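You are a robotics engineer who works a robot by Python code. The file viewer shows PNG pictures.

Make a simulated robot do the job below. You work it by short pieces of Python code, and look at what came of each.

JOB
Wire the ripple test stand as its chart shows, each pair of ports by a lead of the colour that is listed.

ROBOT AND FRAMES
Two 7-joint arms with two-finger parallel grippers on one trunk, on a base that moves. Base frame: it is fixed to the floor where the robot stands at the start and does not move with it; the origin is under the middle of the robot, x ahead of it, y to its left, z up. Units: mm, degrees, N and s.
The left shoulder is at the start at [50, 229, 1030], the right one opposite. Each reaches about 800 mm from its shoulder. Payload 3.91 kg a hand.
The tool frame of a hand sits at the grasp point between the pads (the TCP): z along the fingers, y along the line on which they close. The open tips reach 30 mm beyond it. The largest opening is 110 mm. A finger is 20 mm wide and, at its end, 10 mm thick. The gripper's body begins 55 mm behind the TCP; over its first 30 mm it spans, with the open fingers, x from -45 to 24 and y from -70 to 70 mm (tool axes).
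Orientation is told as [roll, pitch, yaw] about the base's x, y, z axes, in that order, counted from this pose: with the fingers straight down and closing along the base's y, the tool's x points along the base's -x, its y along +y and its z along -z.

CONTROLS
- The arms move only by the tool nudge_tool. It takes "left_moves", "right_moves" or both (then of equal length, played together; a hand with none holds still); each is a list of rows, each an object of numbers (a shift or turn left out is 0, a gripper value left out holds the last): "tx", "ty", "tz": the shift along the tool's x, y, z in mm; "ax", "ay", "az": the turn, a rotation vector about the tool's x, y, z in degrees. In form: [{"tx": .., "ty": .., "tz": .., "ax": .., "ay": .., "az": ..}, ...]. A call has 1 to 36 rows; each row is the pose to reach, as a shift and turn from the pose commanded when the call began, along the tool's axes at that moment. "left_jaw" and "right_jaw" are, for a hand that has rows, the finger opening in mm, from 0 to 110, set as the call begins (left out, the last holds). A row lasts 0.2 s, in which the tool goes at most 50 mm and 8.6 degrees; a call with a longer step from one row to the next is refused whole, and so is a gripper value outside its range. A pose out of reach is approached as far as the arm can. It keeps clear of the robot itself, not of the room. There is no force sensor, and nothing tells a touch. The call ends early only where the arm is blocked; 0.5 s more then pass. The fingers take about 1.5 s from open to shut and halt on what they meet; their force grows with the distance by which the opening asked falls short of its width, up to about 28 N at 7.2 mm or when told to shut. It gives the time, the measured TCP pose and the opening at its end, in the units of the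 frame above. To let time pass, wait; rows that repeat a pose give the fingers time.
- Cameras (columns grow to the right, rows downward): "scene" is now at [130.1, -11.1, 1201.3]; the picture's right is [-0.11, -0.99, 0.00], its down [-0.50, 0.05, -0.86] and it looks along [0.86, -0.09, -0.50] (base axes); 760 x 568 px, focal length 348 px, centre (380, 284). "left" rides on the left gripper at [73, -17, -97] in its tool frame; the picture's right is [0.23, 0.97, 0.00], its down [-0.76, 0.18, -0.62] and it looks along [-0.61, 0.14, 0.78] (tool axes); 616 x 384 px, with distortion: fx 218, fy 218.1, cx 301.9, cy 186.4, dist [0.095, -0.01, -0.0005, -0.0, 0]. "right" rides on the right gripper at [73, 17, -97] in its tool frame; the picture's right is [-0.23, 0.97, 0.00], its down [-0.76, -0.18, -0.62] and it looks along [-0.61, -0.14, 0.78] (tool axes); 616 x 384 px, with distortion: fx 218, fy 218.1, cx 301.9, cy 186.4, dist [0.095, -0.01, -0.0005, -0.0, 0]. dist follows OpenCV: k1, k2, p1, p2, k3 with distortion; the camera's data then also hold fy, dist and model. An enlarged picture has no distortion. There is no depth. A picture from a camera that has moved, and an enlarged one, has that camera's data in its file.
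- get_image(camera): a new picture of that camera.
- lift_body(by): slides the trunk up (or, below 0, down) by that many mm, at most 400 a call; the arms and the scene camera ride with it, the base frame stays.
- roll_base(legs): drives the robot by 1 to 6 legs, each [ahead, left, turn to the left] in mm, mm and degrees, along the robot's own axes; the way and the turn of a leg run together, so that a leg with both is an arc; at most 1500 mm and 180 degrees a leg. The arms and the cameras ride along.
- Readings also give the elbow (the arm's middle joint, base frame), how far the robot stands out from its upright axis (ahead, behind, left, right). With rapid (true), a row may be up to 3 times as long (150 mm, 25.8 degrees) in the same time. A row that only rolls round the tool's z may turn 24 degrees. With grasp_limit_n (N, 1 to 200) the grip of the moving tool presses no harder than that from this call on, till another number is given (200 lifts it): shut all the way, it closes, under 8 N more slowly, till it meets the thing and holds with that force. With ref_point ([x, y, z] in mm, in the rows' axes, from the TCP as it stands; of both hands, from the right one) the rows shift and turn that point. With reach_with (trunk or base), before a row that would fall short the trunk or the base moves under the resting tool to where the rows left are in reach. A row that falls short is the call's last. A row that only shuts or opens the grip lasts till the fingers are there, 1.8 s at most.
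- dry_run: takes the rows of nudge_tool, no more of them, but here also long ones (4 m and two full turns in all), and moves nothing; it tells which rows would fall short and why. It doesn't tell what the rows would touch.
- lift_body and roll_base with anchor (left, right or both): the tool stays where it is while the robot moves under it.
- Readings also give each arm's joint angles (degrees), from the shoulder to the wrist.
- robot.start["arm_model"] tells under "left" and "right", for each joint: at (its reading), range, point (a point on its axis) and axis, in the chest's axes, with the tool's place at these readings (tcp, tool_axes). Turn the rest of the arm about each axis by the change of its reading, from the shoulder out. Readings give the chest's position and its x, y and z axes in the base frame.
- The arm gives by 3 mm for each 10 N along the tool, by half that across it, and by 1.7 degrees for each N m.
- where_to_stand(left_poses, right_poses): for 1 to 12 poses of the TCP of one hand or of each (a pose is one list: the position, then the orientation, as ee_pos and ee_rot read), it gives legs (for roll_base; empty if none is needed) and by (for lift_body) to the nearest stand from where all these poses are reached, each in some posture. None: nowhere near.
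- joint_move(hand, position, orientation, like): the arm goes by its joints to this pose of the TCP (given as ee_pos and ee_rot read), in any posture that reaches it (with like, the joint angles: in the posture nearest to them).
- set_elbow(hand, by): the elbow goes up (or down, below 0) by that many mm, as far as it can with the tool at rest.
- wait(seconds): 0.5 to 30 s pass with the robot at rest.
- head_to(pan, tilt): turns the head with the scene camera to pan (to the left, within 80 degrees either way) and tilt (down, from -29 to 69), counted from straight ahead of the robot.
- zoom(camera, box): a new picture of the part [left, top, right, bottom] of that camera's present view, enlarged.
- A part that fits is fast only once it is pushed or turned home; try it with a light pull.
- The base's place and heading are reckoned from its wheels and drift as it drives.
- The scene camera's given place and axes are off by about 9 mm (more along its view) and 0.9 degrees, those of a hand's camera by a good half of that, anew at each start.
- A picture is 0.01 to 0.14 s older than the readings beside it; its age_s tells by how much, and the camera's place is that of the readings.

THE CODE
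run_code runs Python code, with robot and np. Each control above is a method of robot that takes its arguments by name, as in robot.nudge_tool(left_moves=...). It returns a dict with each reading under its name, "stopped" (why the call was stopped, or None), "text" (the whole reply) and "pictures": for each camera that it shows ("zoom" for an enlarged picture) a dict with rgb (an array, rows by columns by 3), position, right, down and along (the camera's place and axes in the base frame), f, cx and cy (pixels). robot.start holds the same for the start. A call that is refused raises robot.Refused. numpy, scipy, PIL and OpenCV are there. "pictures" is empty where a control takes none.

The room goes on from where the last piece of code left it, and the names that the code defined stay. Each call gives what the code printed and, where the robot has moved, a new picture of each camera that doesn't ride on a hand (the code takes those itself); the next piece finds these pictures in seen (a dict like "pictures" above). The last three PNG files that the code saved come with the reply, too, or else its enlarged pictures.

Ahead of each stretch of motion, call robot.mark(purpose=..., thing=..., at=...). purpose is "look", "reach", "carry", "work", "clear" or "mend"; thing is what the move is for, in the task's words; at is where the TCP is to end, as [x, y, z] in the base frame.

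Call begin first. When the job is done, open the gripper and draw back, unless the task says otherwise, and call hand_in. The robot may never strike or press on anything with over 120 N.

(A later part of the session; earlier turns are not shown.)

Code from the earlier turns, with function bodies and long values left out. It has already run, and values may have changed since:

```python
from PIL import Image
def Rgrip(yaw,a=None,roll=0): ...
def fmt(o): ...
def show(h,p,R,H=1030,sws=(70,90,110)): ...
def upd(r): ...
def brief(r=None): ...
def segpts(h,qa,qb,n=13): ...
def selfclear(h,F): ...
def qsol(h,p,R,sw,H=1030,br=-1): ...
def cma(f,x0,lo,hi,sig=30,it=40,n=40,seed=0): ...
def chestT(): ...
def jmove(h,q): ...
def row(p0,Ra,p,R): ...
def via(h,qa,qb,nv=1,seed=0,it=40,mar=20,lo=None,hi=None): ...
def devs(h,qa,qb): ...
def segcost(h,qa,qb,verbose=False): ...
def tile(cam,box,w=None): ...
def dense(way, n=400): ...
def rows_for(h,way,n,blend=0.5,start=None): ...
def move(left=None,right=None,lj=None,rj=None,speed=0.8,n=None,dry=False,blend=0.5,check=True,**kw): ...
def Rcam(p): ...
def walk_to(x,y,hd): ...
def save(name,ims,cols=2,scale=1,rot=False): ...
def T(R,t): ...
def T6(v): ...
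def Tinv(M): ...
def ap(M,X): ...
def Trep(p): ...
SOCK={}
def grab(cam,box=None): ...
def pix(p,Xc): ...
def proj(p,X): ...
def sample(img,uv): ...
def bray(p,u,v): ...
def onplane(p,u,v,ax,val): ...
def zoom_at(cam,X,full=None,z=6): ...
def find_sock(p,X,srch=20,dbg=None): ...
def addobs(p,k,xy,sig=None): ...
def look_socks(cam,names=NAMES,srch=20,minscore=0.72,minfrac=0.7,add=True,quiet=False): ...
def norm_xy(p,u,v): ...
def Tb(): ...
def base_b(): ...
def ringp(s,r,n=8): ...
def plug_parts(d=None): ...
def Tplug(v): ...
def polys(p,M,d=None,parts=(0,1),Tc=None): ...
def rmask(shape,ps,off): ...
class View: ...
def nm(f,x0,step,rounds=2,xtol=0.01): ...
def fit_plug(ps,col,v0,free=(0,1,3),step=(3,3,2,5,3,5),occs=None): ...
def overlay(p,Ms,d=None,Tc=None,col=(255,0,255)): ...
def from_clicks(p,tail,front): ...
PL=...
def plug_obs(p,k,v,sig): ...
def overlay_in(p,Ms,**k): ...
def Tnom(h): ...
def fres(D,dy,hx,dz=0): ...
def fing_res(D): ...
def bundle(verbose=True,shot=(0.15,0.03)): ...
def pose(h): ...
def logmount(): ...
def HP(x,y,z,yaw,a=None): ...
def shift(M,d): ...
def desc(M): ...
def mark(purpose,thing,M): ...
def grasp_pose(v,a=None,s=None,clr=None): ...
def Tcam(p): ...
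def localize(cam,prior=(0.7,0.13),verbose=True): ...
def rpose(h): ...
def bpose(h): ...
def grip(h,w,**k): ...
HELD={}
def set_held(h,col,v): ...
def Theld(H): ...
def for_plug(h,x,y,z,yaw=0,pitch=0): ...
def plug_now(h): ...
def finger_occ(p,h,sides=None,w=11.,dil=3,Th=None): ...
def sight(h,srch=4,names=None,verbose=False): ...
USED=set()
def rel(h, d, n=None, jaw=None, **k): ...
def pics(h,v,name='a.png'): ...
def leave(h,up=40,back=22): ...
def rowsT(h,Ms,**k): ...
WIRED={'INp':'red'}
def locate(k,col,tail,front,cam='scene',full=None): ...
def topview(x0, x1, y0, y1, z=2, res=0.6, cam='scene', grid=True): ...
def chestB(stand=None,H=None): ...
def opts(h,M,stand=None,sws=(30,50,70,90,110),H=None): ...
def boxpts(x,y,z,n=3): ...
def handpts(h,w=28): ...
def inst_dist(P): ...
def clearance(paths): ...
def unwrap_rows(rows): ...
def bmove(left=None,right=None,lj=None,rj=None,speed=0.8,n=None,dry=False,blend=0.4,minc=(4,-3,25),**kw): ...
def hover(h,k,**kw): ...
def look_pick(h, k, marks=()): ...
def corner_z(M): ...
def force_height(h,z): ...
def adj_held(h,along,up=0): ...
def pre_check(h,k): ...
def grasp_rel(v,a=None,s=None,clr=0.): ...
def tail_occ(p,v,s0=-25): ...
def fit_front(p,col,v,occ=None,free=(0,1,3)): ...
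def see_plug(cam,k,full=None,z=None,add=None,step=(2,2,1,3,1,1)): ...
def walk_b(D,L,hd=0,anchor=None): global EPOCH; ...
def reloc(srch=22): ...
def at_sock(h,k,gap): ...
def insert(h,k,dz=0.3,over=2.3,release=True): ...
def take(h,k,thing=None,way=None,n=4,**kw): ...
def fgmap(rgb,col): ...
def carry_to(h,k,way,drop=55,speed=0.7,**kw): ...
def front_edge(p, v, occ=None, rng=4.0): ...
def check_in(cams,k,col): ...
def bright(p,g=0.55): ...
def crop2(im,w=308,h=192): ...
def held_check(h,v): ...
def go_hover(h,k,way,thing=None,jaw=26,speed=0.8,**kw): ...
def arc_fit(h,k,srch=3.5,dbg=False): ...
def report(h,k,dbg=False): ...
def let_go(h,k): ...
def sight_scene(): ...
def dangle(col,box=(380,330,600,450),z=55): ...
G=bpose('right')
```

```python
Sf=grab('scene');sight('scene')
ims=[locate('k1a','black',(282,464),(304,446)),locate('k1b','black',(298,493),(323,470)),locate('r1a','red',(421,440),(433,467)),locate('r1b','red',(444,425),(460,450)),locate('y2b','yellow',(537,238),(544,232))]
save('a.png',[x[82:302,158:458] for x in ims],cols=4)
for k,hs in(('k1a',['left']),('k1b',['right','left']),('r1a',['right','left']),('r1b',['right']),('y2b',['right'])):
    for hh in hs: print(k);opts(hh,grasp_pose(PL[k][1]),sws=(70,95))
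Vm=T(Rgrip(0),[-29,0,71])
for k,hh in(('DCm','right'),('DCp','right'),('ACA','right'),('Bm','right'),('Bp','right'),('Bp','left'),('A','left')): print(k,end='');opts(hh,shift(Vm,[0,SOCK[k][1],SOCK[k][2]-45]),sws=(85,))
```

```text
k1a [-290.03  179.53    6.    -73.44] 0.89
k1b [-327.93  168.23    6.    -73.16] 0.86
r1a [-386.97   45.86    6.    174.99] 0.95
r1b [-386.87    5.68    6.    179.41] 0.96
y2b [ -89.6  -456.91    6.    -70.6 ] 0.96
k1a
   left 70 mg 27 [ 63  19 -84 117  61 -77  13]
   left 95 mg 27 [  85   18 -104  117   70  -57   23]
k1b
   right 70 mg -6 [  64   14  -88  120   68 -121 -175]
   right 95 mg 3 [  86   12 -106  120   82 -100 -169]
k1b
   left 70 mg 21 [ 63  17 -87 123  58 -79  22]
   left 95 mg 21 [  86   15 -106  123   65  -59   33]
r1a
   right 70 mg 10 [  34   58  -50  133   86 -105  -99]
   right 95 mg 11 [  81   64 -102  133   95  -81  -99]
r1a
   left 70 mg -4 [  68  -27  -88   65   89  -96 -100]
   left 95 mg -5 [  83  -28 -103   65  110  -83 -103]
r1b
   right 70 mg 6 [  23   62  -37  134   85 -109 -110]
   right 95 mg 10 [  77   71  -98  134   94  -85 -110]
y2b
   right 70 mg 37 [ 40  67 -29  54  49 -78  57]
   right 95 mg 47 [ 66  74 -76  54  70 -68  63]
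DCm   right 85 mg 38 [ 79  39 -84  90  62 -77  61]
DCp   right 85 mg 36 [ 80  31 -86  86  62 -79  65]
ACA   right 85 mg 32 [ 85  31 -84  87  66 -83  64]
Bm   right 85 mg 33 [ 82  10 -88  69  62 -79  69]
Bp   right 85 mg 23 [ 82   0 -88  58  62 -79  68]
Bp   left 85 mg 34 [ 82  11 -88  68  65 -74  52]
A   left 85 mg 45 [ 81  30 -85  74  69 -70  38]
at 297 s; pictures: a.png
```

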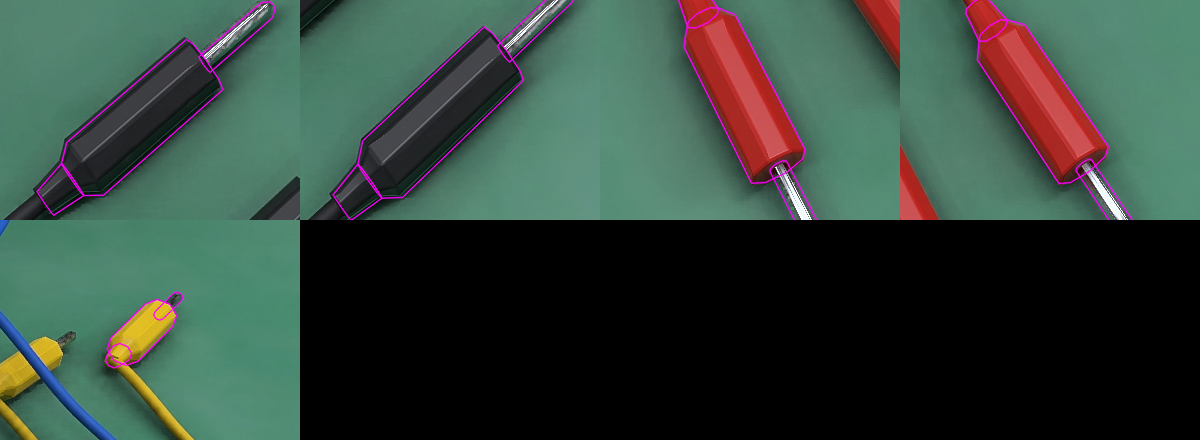

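```python
mark('reach','black lead',grasp_pose(PL['k1a'][1]))
bmove(right=[leave('right',50,28),HP(-180,-190,210,20),HP(-250,-110,200,85)],left=[HP(-330,430,150,-62)],lj=26,speed=0.8)
walk_b(-620,170,-3)
upd(robot.head_to(pan=4,tilt=42));reloc();print(desc(bpose('left')),desc(bpose('right')))
w,sc,p=see_plug('scene','k1a');print(w,sc)
w,sc=go_hover('left','k1a',[])
```

```text
n 16 clear {'inst': 17, 'table': 103, 'hands': 495} 
  left err [ 0.2 -2.   0.5] 0.2 deg w 25.9 q [ 86  68 -80 139  94 -74   1] chest 1102.5
  right err [0.2 0.2 0.7] 0.2 deg w 25.8 q [104  96 -88 118 114 -91 -52] chest 1102.5
walk [  6.86 -51.5 ] None odometry says [-615.08  166.36   -2.93]
reloc 8 res 0.2 base [-614.73  166.32   -3.08] ['A', 'B', 'Bp', 'Bm', 'ACA', 'ACB', 'DCp', 'DCm']
(-284.0 316.1 150.4 | 0.0 -21.9 -73.3) (-309.7 -227.2 200.2 | 0.1 -21.8 73.7)
[-289.54  179.59    6.    -72.91    0.      0.  ] 0.8671685307083591
n 6 clear {'inst': 223, 'table': 29, 'hands': 386} 
  left err [-1.5  0.7 -0.7] 0.3 deg w 25.9 q [ 76  43 -91 135  66 -70  24] chest 1103.0
loc left 1 [-0.09  0.27 -0.02 -0.05 -0.01  0.04] res 0.1
k1a seen [-288.21  179.97    6.    -72.38] moved [1.82 0.44 1.06] 0.88 ['DCp']
at 305 s; pictures: scene, a.png
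```

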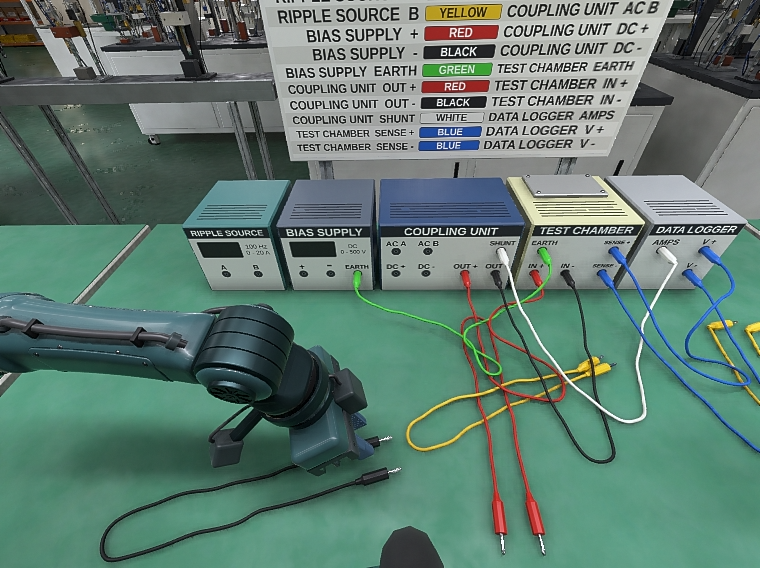

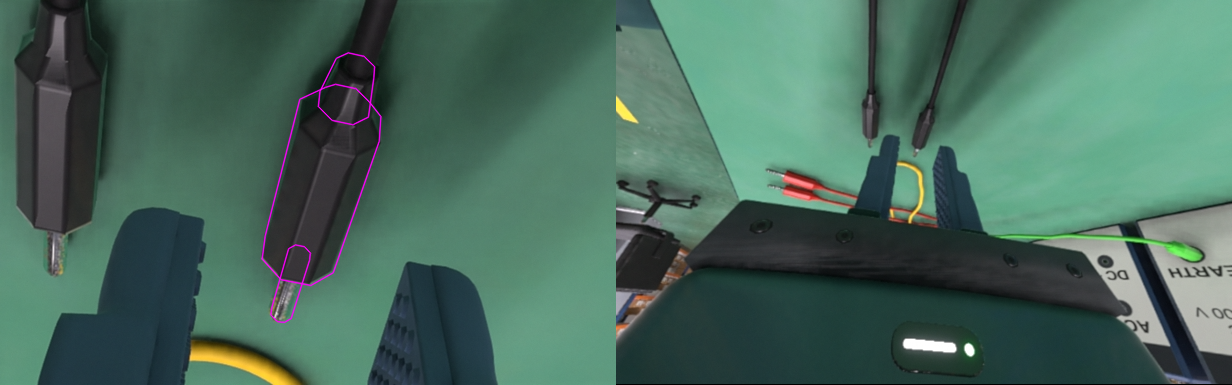

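```python
take('left','k1a');save('b.png',[np.array(Image.open('a.png'))]);G=bpose('left')
v,w=carry_to('left','Bm',[shift(G,[3,0,45]),HP(-170,262,115,-25)],drop=12,speed=0.7)
```

```text
n 4 clear {'inst': 229, 'table': -1, 'hands': 387} 
  left err [0.4 0.5 1.7] 0.4 deg w 25.9 q [ 72  43 -94 133  61 -67  23] chest 1103.0
height corr -1.1; pad centre in plug frame [-18.93   1.31  -2.52] yaw off -0.5 0.84
held left {'col': 'black', 'x': -18.51, 'z': 34.73, 'a': 21.91, 'y': 0.0, 'yaw': 0.0}
left width 11.0 None
in hand: front edge -0.8 (contrast 22.5)
n 16 clear {'inst': 33, 'table': 14, 'hands': 387} 
  left err [-0.6  0.3 -0.9] 0.4 deg w 11.0 q [ 79  33 -85  93  61 -79  65] chest 1102.6
Bm plug-sock [-24.43   1.13  -1.39] ang [ 0.23  0.07 -0.16] w 11.0 ['A', 'B', 'DCp', 'DCm', 'Bm~(0.1 -0.0 n32)'] max res 0.07
in hand: front edge -1.3 (contrast 31.2)
at 311 s; pictures: scene, b.png, a.png
```

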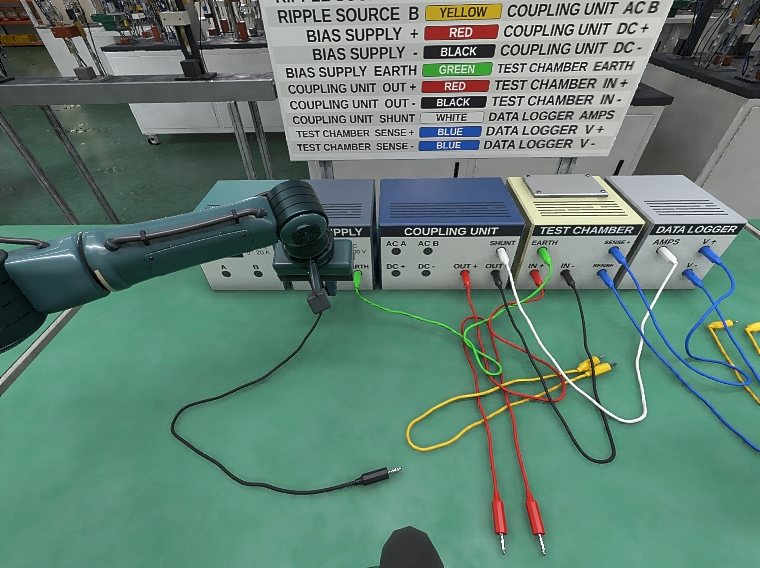

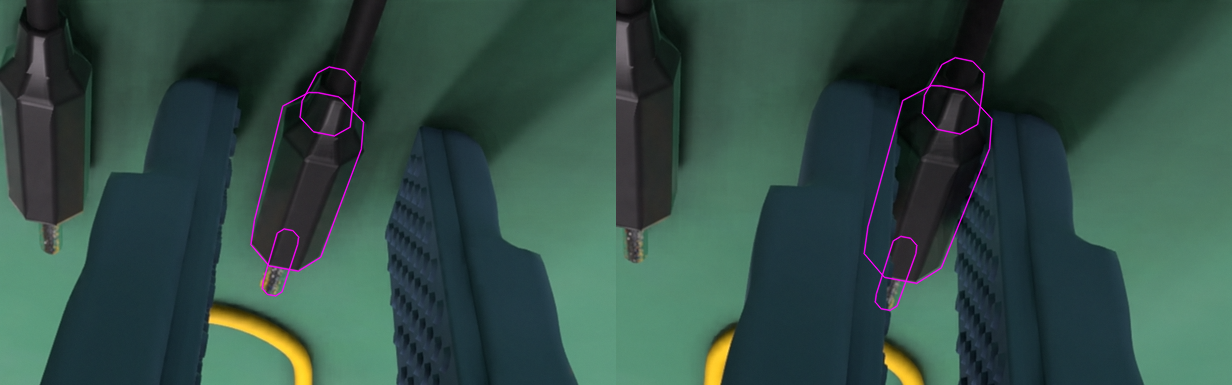

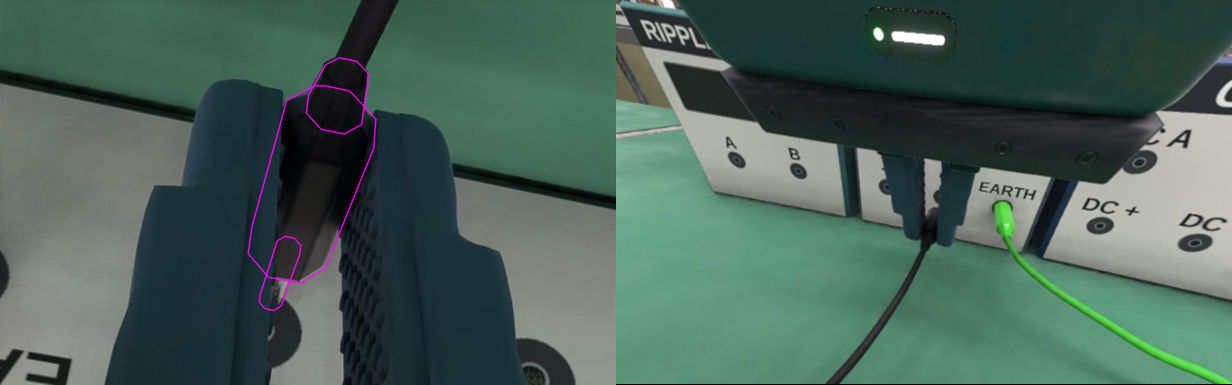

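```python
import inspect
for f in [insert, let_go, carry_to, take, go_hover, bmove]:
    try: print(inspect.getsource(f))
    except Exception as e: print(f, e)
print(HELD, USED, WIRED)
print(brief())
ims=[grab('left'),grab('scene')]
print(type(ims[0]))
```

```text
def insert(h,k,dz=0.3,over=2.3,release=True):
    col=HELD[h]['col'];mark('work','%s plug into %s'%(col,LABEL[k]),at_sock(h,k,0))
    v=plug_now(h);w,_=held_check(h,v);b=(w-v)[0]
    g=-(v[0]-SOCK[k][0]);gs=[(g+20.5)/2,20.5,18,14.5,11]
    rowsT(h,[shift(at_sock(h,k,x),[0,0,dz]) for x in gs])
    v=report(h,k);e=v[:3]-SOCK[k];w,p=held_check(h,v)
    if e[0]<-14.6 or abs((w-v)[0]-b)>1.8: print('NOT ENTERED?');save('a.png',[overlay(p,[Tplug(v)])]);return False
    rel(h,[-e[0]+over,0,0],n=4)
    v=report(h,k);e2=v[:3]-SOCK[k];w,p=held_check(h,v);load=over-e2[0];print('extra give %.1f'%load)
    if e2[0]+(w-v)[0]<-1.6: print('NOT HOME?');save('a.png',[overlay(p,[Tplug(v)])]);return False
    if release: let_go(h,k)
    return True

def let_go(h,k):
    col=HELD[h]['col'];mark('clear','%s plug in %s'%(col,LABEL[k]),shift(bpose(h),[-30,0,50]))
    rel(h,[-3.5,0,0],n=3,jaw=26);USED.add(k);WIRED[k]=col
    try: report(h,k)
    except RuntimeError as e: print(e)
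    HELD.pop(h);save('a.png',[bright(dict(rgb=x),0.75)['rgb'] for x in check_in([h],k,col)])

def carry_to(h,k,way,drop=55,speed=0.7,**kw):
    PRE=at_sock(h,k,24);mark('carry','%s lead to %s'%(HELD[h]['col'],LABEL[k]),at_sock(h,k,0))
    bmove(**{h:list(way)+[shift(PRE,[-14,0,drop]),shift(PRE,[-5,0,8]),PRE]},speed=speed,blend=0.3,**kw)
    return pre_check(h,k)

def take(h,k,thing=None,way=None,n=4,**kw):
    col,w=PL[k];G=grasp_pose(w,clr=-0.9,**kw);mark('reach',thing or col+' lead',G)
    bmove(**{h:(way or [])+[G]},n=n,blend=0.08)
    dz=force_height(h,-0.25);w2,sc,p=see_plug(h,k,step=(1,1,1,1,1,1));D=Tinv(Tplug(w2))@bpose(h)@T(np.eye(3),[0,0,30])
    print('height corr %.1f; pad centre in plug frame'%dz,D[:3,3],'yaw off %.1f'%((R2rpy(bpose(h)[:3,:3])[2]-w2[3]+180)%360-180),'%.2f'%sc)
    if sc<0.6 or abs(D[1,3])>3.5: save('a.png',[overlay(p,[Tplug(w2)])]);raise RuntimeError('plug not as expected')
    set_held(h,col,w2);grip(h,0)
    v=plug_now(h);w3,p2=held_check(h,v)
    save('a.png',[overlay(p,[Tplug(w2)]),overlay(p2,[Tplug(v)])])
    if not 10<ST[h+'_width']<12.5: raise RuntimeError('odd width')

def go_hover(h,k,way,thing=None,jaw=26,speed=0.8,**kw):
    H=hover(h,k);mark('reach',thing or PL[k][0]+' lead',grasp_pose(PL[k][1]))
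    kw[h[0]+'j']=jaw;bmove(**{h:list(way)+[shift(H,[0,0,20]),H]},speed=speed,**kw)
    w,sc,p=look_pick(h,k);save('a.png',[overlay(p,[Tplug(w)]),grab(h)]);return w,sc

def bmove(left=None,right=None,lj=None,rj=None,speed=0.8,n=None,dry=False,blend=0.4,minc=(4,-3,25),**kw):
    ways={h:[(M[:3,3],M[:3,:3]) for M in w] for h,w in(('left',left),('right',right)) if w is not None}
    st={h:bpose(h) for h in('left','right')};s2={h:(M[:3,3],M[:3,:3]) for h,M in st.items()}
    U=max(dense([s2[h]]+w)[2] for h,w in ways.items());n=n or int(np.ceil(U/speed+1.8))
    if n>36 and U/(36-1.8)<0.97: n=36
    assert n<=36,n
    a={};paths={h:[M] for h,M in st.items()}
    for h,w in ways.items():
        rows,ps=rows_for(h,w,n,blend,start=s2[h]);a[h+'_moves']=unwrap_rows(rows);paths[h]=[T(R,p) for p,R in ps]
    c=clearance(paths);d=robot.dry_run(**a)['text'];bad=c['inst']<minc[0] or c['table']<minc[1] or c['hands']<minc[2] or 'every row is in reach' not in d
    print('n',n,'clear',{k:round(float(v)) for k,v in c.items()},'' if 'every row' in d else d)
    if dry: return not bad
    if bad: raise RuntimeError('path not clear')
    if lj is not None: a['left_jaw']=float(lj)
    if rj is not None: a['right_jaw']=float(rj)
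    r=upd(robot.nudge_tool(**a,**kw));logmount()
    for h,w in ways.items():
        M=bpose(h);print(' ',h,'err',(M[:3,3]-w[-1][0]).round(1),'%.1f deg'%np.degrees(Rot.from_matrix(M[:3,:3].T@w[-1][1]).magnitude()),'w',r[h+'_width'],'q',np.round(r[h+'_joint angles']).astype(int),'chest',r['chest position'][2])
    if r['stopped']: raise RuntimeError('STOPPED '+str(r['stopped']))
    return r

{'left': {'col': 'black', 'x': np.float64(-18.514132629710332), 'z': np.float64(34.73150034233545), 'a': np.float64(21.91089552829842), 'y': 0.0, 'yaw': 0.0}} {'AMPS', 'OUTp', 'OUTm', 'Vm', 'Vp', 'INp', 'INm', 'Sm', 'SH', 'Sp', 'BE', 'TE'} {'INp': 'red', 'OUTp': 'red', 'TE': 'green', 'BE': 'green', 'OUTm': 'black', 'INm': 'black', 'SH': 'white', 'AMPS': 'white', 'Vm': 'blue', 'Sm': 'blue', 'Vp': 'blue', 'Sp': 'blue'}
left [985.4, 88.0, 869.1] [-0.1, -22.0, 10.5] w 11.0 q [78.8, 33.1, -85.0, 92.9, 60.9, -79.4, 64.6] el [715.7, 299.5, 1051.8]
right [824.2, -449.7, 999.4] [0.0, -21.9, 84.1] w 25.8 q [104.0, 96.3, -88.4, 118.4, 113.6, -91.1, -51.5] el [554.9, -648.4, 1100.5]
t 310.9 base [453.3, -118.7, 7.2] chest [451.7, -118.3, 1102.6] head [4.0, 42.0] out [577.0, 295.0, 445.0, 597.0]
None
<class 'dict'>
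at 311 s; pictures: none, as the robot has not moved
```

```python
ok=insert('left','Bm',dz=0.8); print(ok)
```

```text
in hand: front edge -1.3 (contrast 30.8)
Bm plug-sock [-12.59   0.3    0.53] ang [ 0.31 -0.35 -0.07] w 11.0 ['A', 'B', 'Bp', 'ACA', 'DCp', 'DCm', 'Bm~(0.1 -0.1 n31)'] max res 0.11
in hand: front edge 0.0 (contrast 12.5)
Bm plug-sock [-0.31  0.34  0.49] ang [ 0.08 -0.52  0.08] w 11.0 ['A', 'B', 'Bp', 'ACA', 'DCp'] max res 0.07
in hand: front edge 2.7 (contrast 2.4)
extra give 2.6
Bm plug-sock [ 0.9  -0.29  1.07] ang [ 0.06 -0.07  0.1 ] w 25.9 ['A', 'B', 'Bp', 'ACA', 'DCp', 'Bm~(-0.0 0.1 n38)'] max res 0.06
left Bm in socket: gap -28.6 lat 2.1 score 0.54; edge gap -0.4 (2.1)
True
at 314 s; pictures: scene, a.png
```

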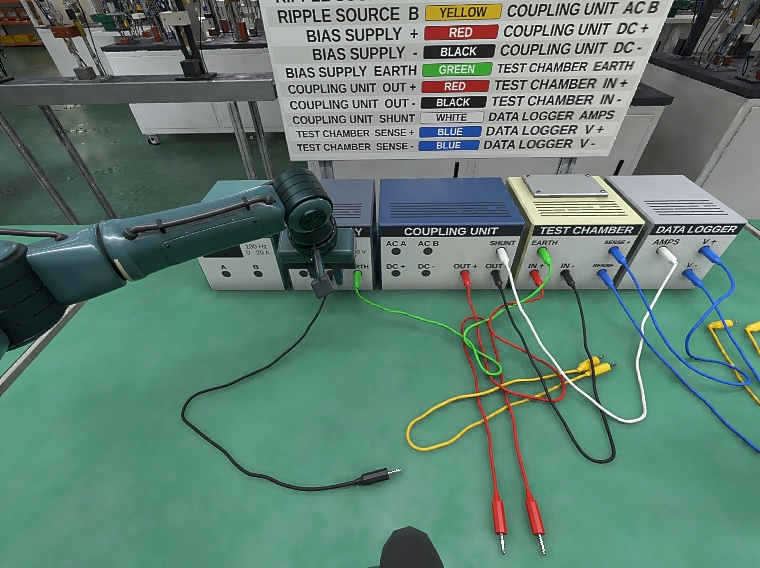

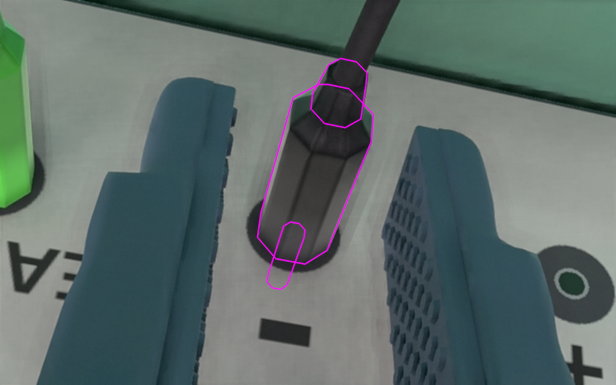

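```python
r=locate('k1b','black',(360,480),(388,474)); print(r, PL['k1b'])
print(desc(bpose('left')))
```

```text
k1b [-328.72  167.78    6.    -75.16] 0.84
[[[ 78 132 110]
  [ 77 131 109]
  [ 76 130 108]
  ...
  [ 78 127 106]
  [ 80 128 107]
  [ 80 127 107]]

 [[ 78 132 111]
  [ 76 131 109]
  [ 77 131 109]
  ...
  [ 78 126 106]
  [ 79 126 106]
  [ 79 126 106]]

 [[ 76 131 110]
  [ 77 132 110]
  [ 77 131 110]
  ...
  [ 77 125 105]
  [ 77 124 104]
  [ 78 124 104]]

 ...

 [[ 92 143 123]
  [ 91 142 122]
  [ 92 143 123]
  ...
  [ 87 138 118]
  [ 88 138 119]
  [ 87 138 118]]

 [[ 91 143 123]
  [ 91 142 122]
  [ 91 143 122]
  ...
  [ 87 139 119]
  [ 86 137 117]
  [ 88 139 119]]

 [[ 91 142 123]
  [ 90 142 122]
  [ 90 142 122]
  ...
  [ 86 138 118]
  [ 87 138 119]
  [ 86 138 118]]] ('black', array([-328.72,  167.78,    6.  ,  -75.16,    0.  ,    0.  ]))
(-29.2 273.8 71.5 | 0.1 -21.8 0.0)
at 314 s; pictures: 3154_zoom.png
```

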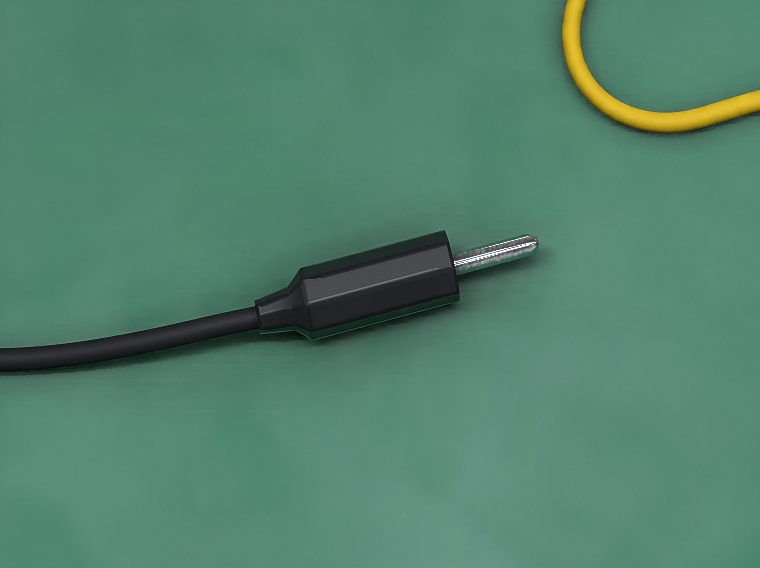

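```python
H=hover('left','k1b'); opts('left',H); opts('left',HP(-45,99,72,0))
way=[leave('left',45,22),HP(-170,240,150,-30)]
print(bmove(left=way+[shift(H,[0,0,20]),H],dry=True))
go_hover('left','k1b',way)
```

```text
left 30 mg 2 [  22   19  -43  140   43 -113    0]
   left 50 mg 4 [ 38  31 -58 140  53 -99  13]
   left 70 mg 4 [ 59  38 -77 140  60 -83  24]
   left 90 mg 4 [  83   39 -100  140   63  -66   33]
   left 110 mg 4 [ 104   32 -120  140   64  -49   43]
   left 30 mg 13 [ 56 -10 -43  66  16 -99  47]
   left 50 mg 20 [ 64  -3 -59  66  33 -94  57]
   left 70 mg 24 [ 74   1 -76  66  50 -87  65]
   left 90 mg 25 [ 85   2 -93  66  66 -77  71]
   left 110 mg 23 [  96    0 -110   66   82  -67   74]
n 15 clear {'inst': 15, 'table': 29, 'hands': 374} 
True
n 15 clear {'inst': 15, 'table': 29, 'hands': 374} 
  left err [-0.7  0.9  0.9] 0.1 deg w 25.9 q [ 74  40 -92 140  62 -73  30] chest 1102.8
loc left 2 [-0.08 -0.19  0.12  0.03 -0.04 -0.04] res 0.2
k1b seen [-328.03  168.36    6.    -74.92] moved [0.69 0.58 0.24] 0.91 ['ACA', 'DCp']
at 318 s; pictures: scene, a.png
```

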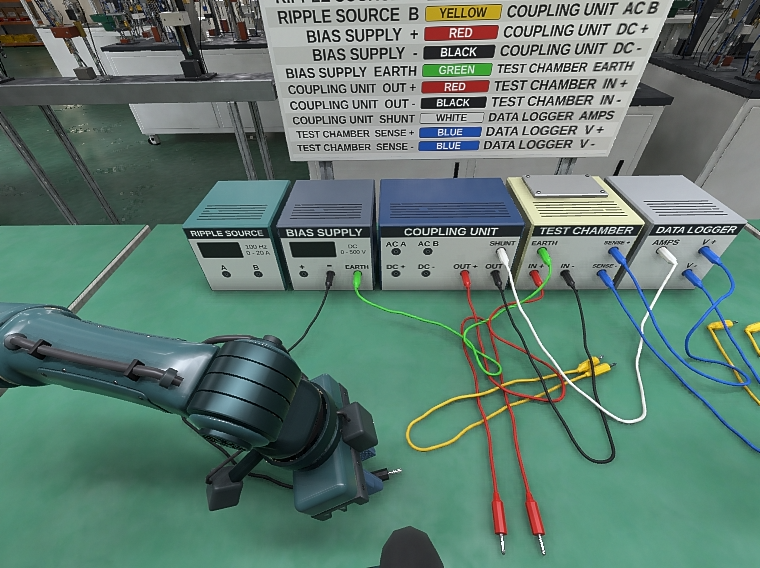

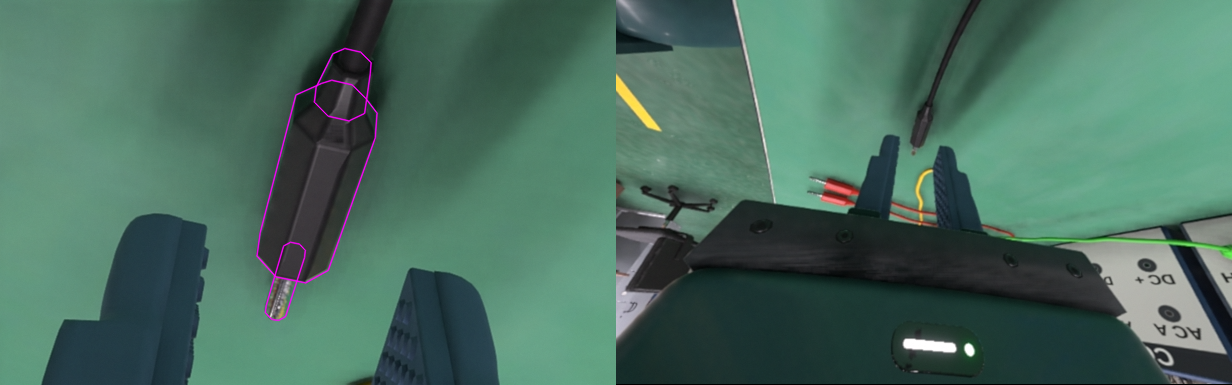

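```python
take('left','k1b'); print(HELD)
```

```text
n 4 clear {'inst': 267, 'table': -1, 'hands': 376} 
  left err [-0.4 -0.1 -0.2] 0.1 deg w 26.2 q [ 70  40 -94 138  56 -71  29] chest 1103.0
height corr 0.9; pad centre in plug frame [-18.8   -0.39  -2.49] yaw off -0.5 0.88
held left {'col': 'black', 'x': -18.36, 'z': 34.75, 'a': 22.07, 'y': 0.0, 'yaw': 0.0}
left width 11.0 None
in hand: front edge -0.7 (contrast 20.3)
{'left': {'col': 'black', 'x': np.float64(-18.35695593614139), 'z': np.float64(34.751036444381214), 'a': np.float64(22.065730224395207), 'y': 0.0, 'yaw': 0.0}}
at 320 s; pictures: scene, a.png
```

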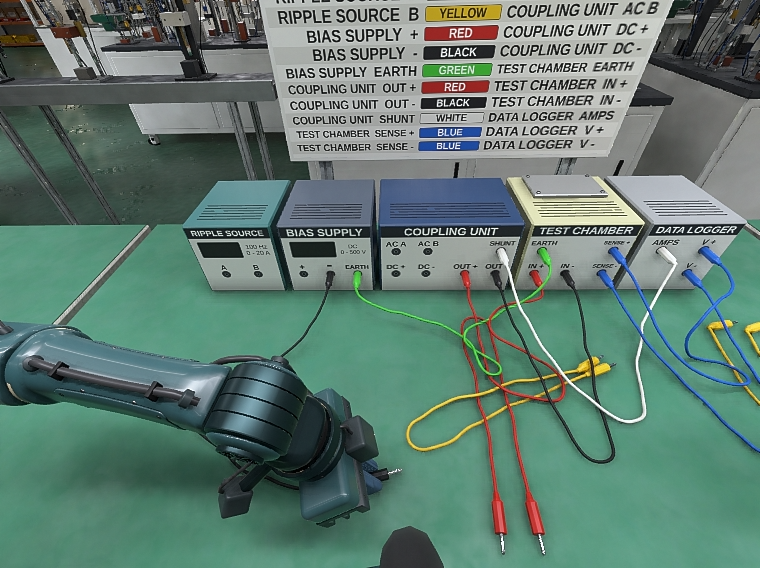

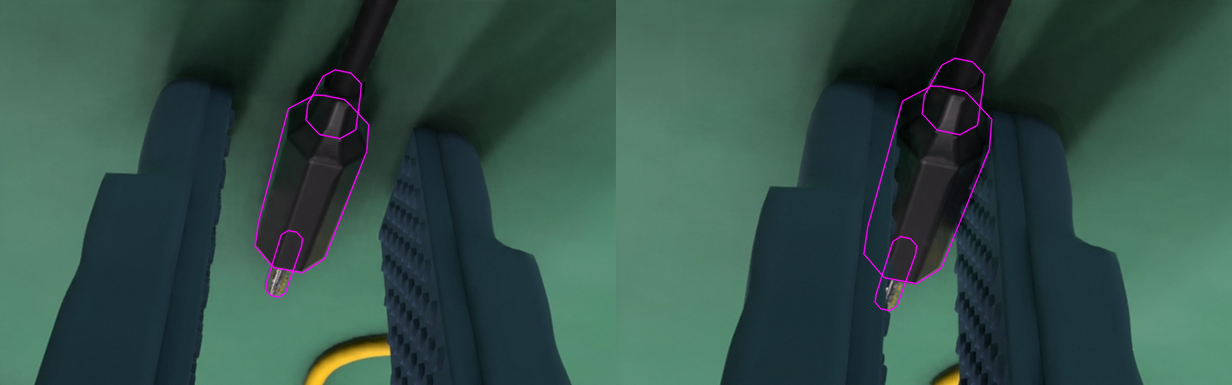

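```python
way=[shift(bpose('left'),[3,0,35]),for_plug('left',-200,135,105,-35)]
v,w=carry_to('left','DCm',way,drop=45)
```

```text
n 17 clear {'inst': 33, 'table': 13, 'hands': 277} 
  left err [ 0.3 -0.8 -1.3] 0.4 deg w 11.0 q [ 80   3 -85  69  58 -82  70] chest 1103.8
DCm plug-sock [-23.38  -0.94  -0.04] ang [-0.23  0.22 -0.22] w 11.0 ['Bp', 'DCp', 'DCm~(0.1 -0.0 n44)', 'Bm~(-0.0 -0.0 n80)', 'BE~(-0.0 -0.0 n74)', 'OUTp~(0.1 -0.0 n46)', 'OUTm~(0.2 -0.1 n81)', 'SH~(0.0 -0.1 n76)', 'INp~(0.2 -0.2 n52)'] max res 0.07
in hand: front edge -1.0 (contrast 4.8)
at 323 s; pictures: scene, a.png
```

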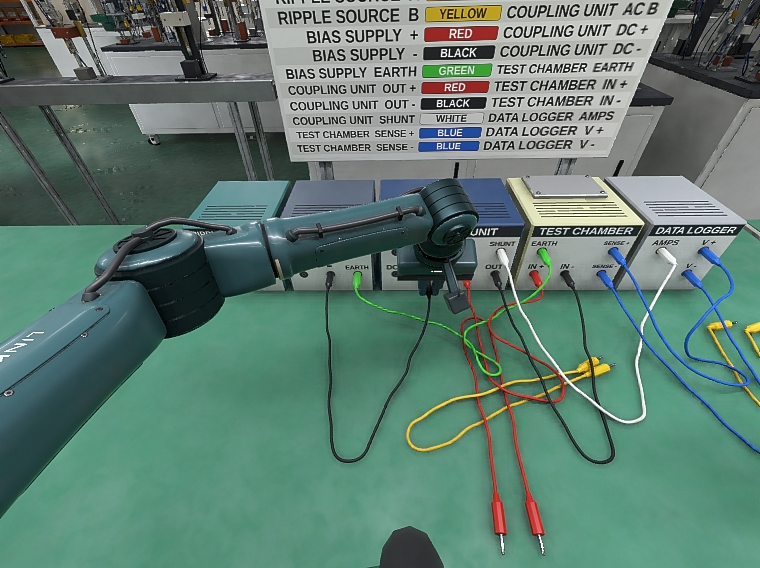

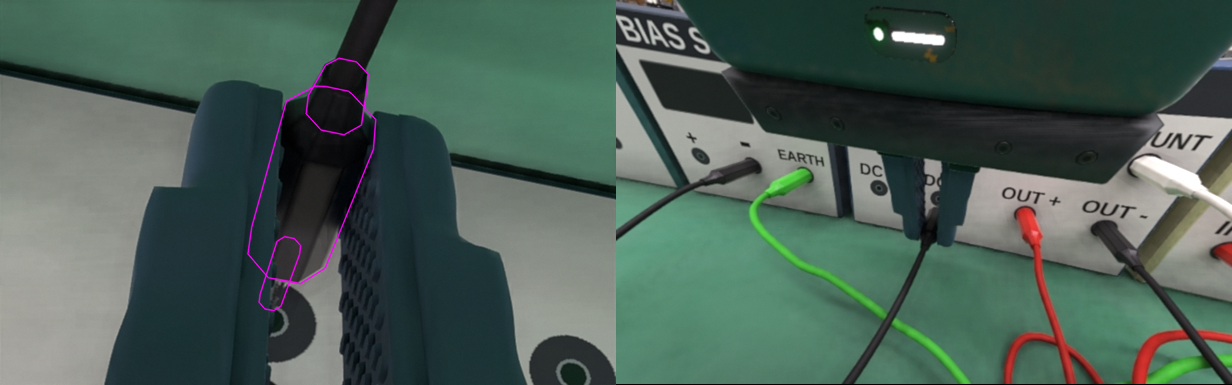

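```python
ok=insert('left','DCm',dz=0.6); print(ok)
```

```text
in hand: front edge -1.0 (contrast 4.8)
DCm plug-sock [-12.45   0.22   0.4 ] ang [ 0.35 -0.27  0.12] w 11.0 ['Bp', 'DCp', 'DCm~(0.0 -0.1 n31)', 'Bm~(0.0 -0.1 n79)', 'BE~(-0.1 -0.0 n75)', 'OUTp~(-0.0 -0.0 n46)', 'OUTm~(-0.1 -0.1 n81)', 'SH~(-0.1 -0.0 n76)'] max res 0.06
in hand: front edge 0.3 (contrast 14.0)
DCm plug-sock [-0.71  0.09  0.46] ang [ 0.4  -0.72  0.24] w 11.0 ['Bp', 'DCp', 'Bm~(-0.1 0.0 n80)', 'BE~(-0.0 -0.0 n74)', 'OUTp~(0.1 -0.1 n44)', 'OUTm~(0.0 -0.1 n81)', 'SH~(0.0 -0.1 n77)'] max res 0.04
in hand: front edge 3.2 (contrast 2.2)
extra give 3.0
DCm plug-sock [ 0.85 -0.41 -0.45] ang [ 0.37 -0.23  0.24] w 26.1 ['Bp', 'DCp', 'DCm~(0.0 0.0 n62)', 'Bm~(-0.1 -0.0 n79)', 'BE~(-0.1 -0.0 n72)', 'OUTp~(0.1 0.1 n43)', 'OUTm~(0.2 0.0 n81)', 'SH~(0.2 0.0 n77)'] max res 0.08
left DCm in socket: gap -30.5 lat 2.7 score 0.67; edge gap -0.4 (2.1)
True
at 327 s; pictures: scene, a.png
```

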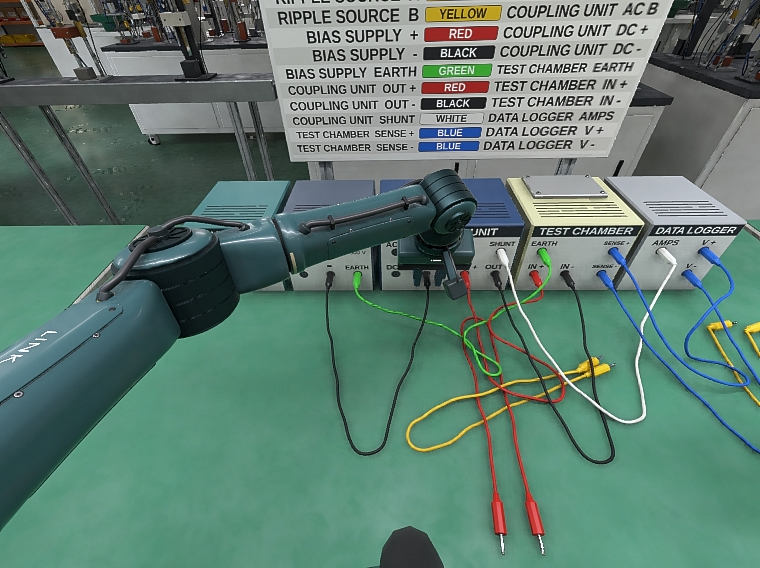

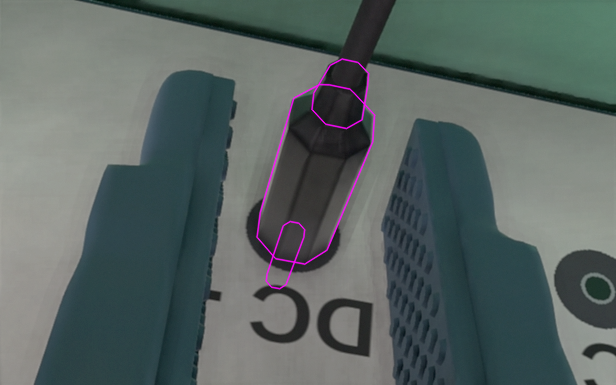

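```python
p=grab('scene',[440,260,640,410]);q=grab('scene',[440,270,540,345]);r=grab('scene',[450,330,550,405])
save('a.png',[p['rgb']]);save('b.png',[q['rgb'],r['rgb']])
ia=locate('r1a','red',(498,500),(501,534));ib=locate('r1b','red',(533,500),(539,535))
save('c.png',[ia,ib])
```

```text
r1a [-386.81   45.81    6.    175.04] 0.94
r1b [-386.74    5.58    6.    179.49] 0.95
at 327 s; pictures: a.png, b.png, c.png
```

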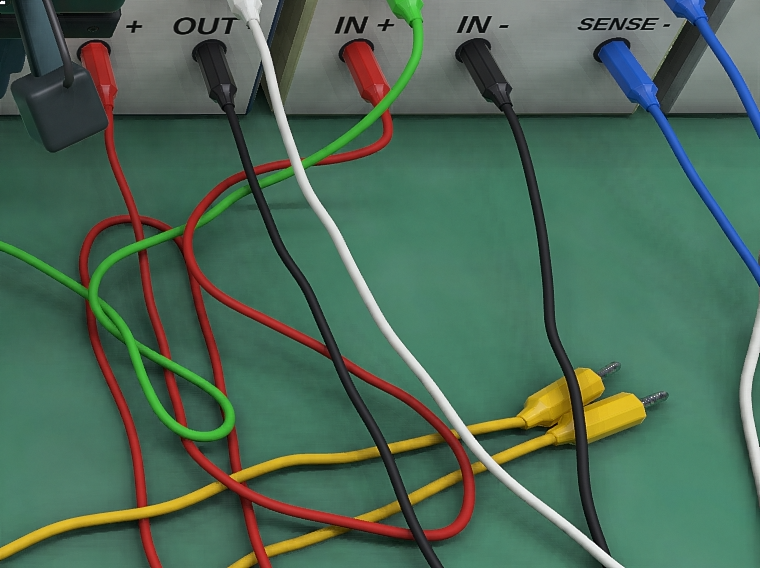

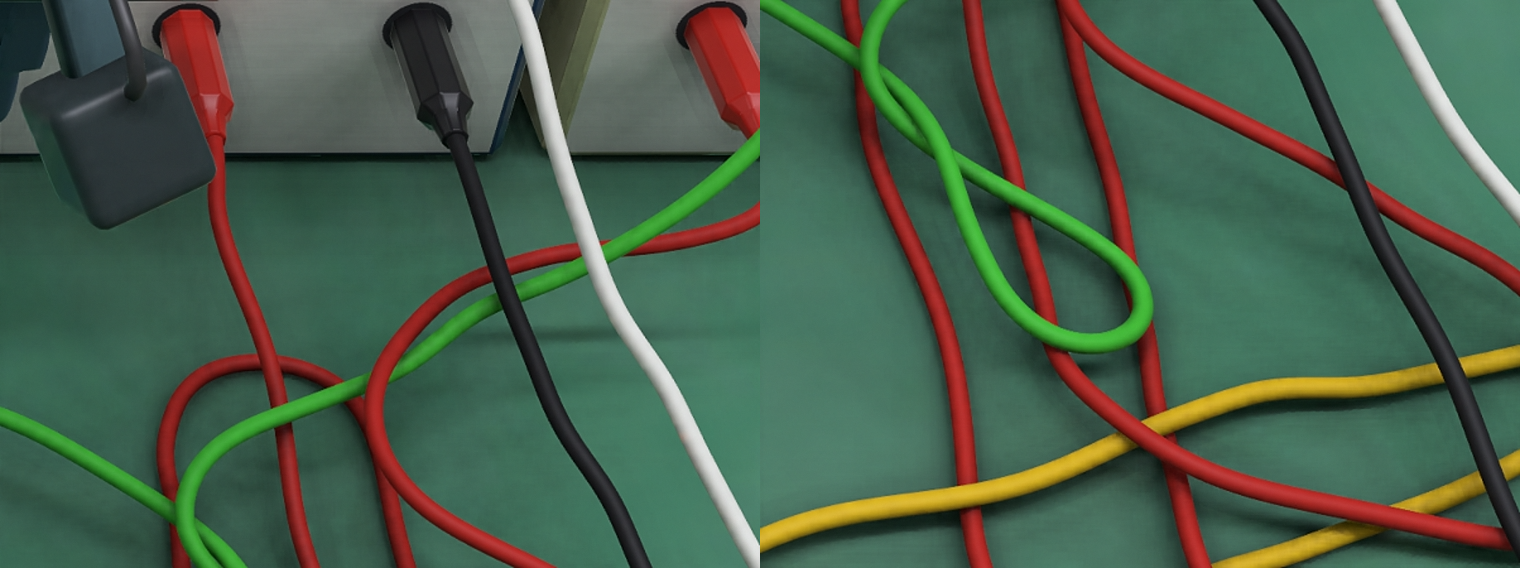

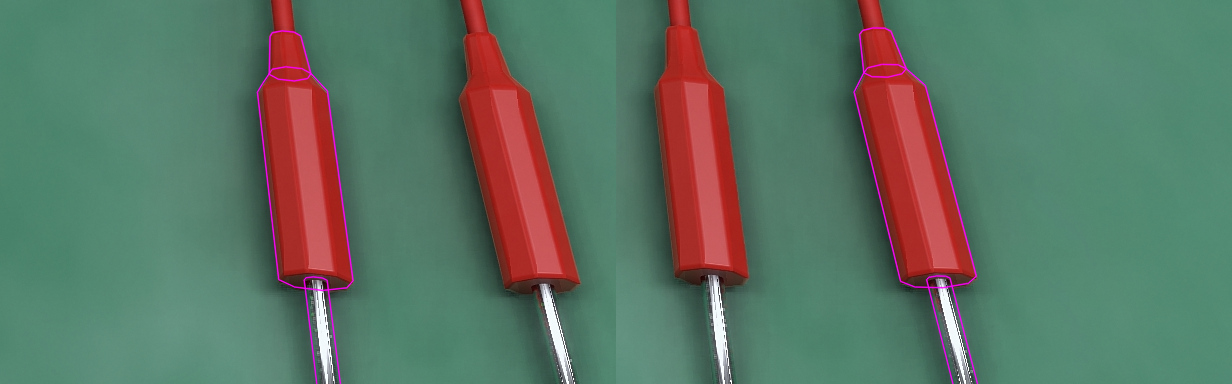

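```python
H=hover('left','r1a');print(desc(H));opts('left',H);opts('left',grasp_pose(PL['r1a'][1]))
HELD['left']=dict(col='red',x=-18.4,z=34.7,a=22.,y=0.,yaw=0.)
for w in [(-390,65,170,-150,10),(-375,110,330,-90,35),(-340,170,480,-45,50),(-220,280,300,-15,20)]:
    print(w);opts('left',for_plug('left',*w))
HELD.pop('left')
way=[leave('left',45,22),HP(-150,105,160,-45),HP(-280,80,140,-125)]
print(bmove(left=way+[shift(H,[0,0,20]),H],dry=True))
save('a.png',[grab('right')['rgb']])
```

```text
(-356.5 43.2 60.2 | 0.0 -22.0 175.0)
   left 30 mg -10 [  43  -14  -59   92   62 -125  -92]
   left 50 mg 3 [  56   -8  -71   92   78 -112  -86]
   left 70 mg 18 [ 70  -4 -83  92  92 -97 -85]
   left 90 mg 19 [ 84  -4 -97  92 106 -83 -87]
   left 110 mg 15 [  98   -8 -109   92  121  -69  -93]
   left 30 mg -7 [  41  -12  -61   91   59 -122  -95]
   left 50 mg 6 [  54   -7  -73   91   75 -109  -89]
   left 70 mg 19 [ 67  -4 -86  91  90 -95 -87]
   left 90 mg 18 [ 81  -5 -99  91 103 -80 -89]
   left 110 mg 15 [  95   -8 -112   91  119  -67  -94]
(-390, 65, 170, -150, 10)
   left 30 mg -7 [  52   -7  -45  109   87 -122  -42]
   left 50 mg 10 [  64    3  -56  109   98 -105  -43]
   left 70 mg 26 [ 78  10 -70 109 109 -89 -47]
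   left 90 mg 35 [ 94  14 -85 109 121 -74 -54]
   left 110 mg 27 [ 111   13 -101  109  137  -61  -65]
(-375, 110, 330, -90, 35)
   left 30 mg 3 [  62    8  -24  141   87 -100   24]
   left 50 mg 3 [ 71  25 -34 141  93 -81  24]
   left 70 mg 3 [ 86  39 -49 141 100 -62  22]
   left 90 mg 3 [108  48 -72 141 109 -44  16]
   left 110 mg 3 [ 136   50 -101  141  128  -27    0]
(-340, 170, 480, -45, 50)
   left 30 mg -31 [  93  -18  -10  140   53 -146   51]
   left 50 mg -14 [  97    0  -17  140   70 -129   65]
   left 70 mg 4 [ 104   17  -25  140   79 -111   71]
   left 90 mg 4 [115  33 -37 140  85 -92  73]
   left 110 mg 4 [132  46 -56 140  92 -73  74]
(-220, 280, 300, -15, 20)
   left 30 mg -32 [  66   11  -21  141   53 -147   55]
   left 50 mg -16 [  75   27  -31  141   70 -131   69]
   left 70 mg 3 [  89   42  -47  141   79 -112   75]
   left 90 mg 3 [112  52 -71 141  85 -93  78]
   left 110 mg 3 [ 142   53 -103  141   91  -74   78]
n 31 clear {'inst': 15, 'table': 29, 'hands': 168} 
True
at 327 s; pictures: scene, a.png
```

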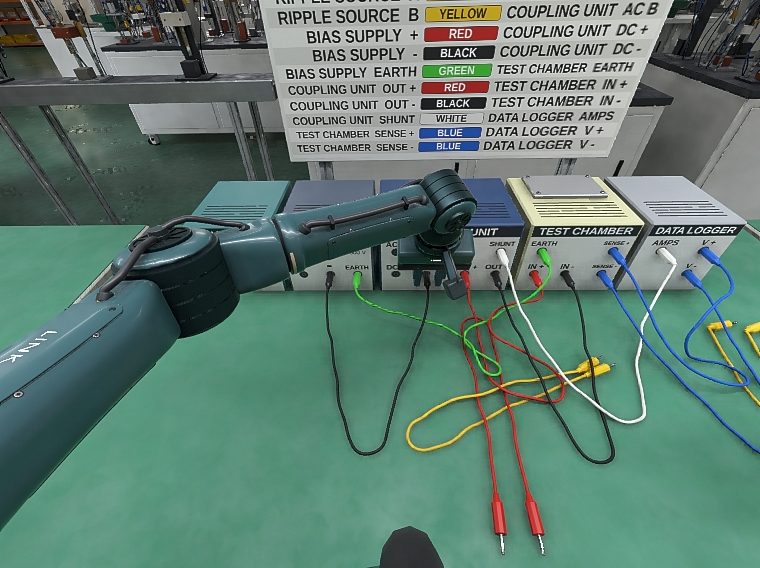

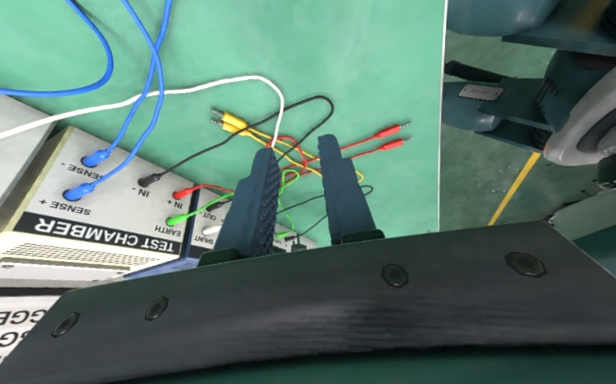

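```python
HELD['left']=dict(col='red',x=-18.4,z=34.7,a=22.,y=0.,yaw=0.)
for w in [(-385,45,170,-160,8),(-370,40,330,-115,22),(-320,50,480,-65,35),(-210,170,380,-35,22),(-120,275,190,-10,5)]:
    print(w);opts('left',for_plug('left',*w),sws=(50,70,90,110))
HELD.pop('left')
go_hover('left','r1a',way,speed=0.9)
```

```text
(-385, 45, 170, -160, 8)
   left 50 mg 5 [  66   -4  -58  100   97 -110  -53]
   left 70 mg 20 [ 80   3 -71 100 109 -95 -57]
   left 90 mg 29 [ 95   6 -85 100 122 -81 -64]
   left 110 mg 26 [ 110    5 -100  100  138  -69  -74]
(-370, 40, 330, -115, 22)
   left 50 mg 22 [ 79   5 -42 113 102 -93  -3]
   left 70 mg 31 [ 91  16 -56 113 113 -77  -9]
   left 90 mg 31 [107  23 -73 113 127 -62 -18]
   left 110 mg 18 [125  25 -92 113 146 -51 -32]
(-320, 50, 480, -65, 35)
   left 50 mg 6 [  96   -4  -28  115   73 -109   44]
   left 70 mg 23 [105  10 -40 115  84 -92  48]
   left 90 mg 29 [118  21 -54 115  95 -75  48]
   left 110 mg 29 [134  29 -72 115 106 -59  45]
(-210, 170, 380, -35, 22)
   left 50 mg -7 [  86   13  -33  122   70 -122   54]
   left 70 mg 10 [  98   26  -48  122   81 -105   59]
   left 90 mg 22 [115  36 -66 122  90 -87  60]
   left 110 mg 22 [136  39 -90 122 100 -70  58]
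(-120, 275, 190, -10, 5)
   left 50 mg -3 [  62   29  -41  119   53 -118   53]
   left 70 mg 12 [  78   39  -60  119   66 -103   63]
   left 90 mg 25 [100  45 -86 119  77 -86  68]
   left 110 mg 25 [ 123   42 -112  119   86  -69   71]
n 28 clear {'inst': 15, 'table': 29, 'hands': 168} 
  left err [-0.7  0.6 -0.6] 0.3 deg w 26.1 q [ 74  -4 -87  93  96 -93 -85] chest 1102.9
r1a seen [-386.75   45.61    6.    175.2 ] moved [ 0.06 -0.2   0.16] 0.96 []
at 333 s; pictures: scene, a.png
```

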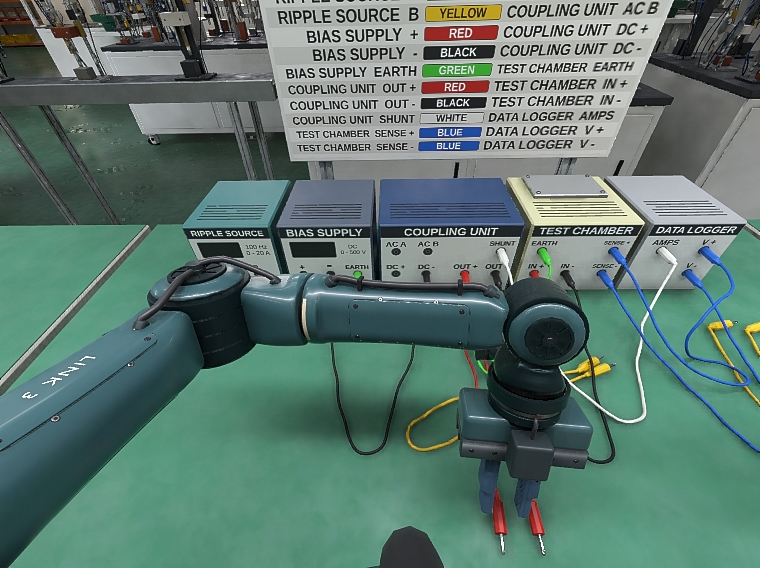

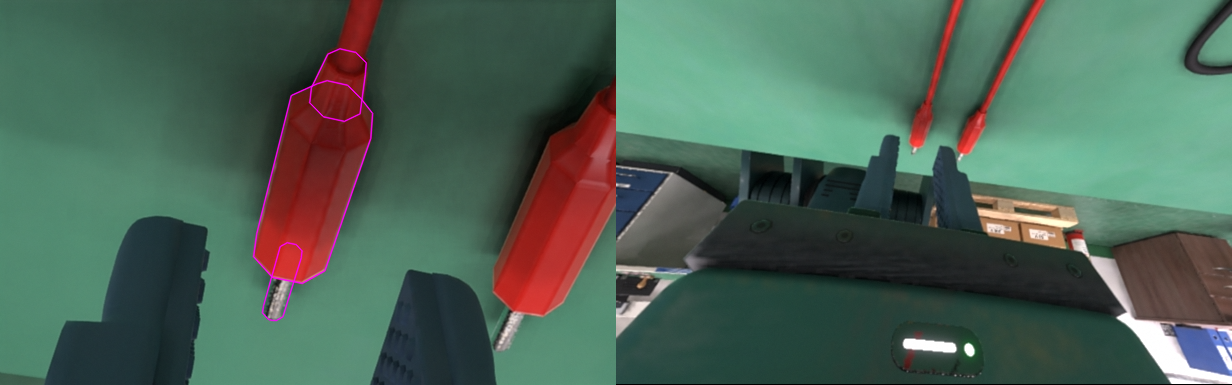

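```python
take('left','r1a'); print(HELD)
way=[shift(bpose('left'),[0,0,40])]+[for_plug('left',*w) for w in [(-390,45,170,-170,8),(-380,40,330,-125,22),(-335,55,490,-70,35)]]
print(bmove(left=way,dry=True))
```

```text
n 4 clear {'inst': 199, 'table': -1, 'hands': 169} 
  left err [-1.   0.1  2. ] 0.4 deg w 26.1 q [ 71  -4 -90  91  93 -90 -86] chest 1103.0
height corr -1.4; pad centre in plug frame [-18.19   0.53  -2.55] yaw off 0.1 0.94
held left {'col': 'red', 'x': -17.85, 'z': 34.36, 'a': 21.71, 'y': 0.0, 'yaw': 0.0}
left width 10.8 None
in hand: front edge 1.0 (contrast 18.2)
{'left': {'col': 'red', 'x': np.float64(-17.845040568186334), 'z': np.float64(34.35727581670943), 'a': np.float64(21.705435303746043), 'y': 0.0, 'yaw': 0.0}}
n 21 clear {'inst': 199, 'table': 15, 'hands': 169} 
True
at 335 s; pictures: scene, a.png
```

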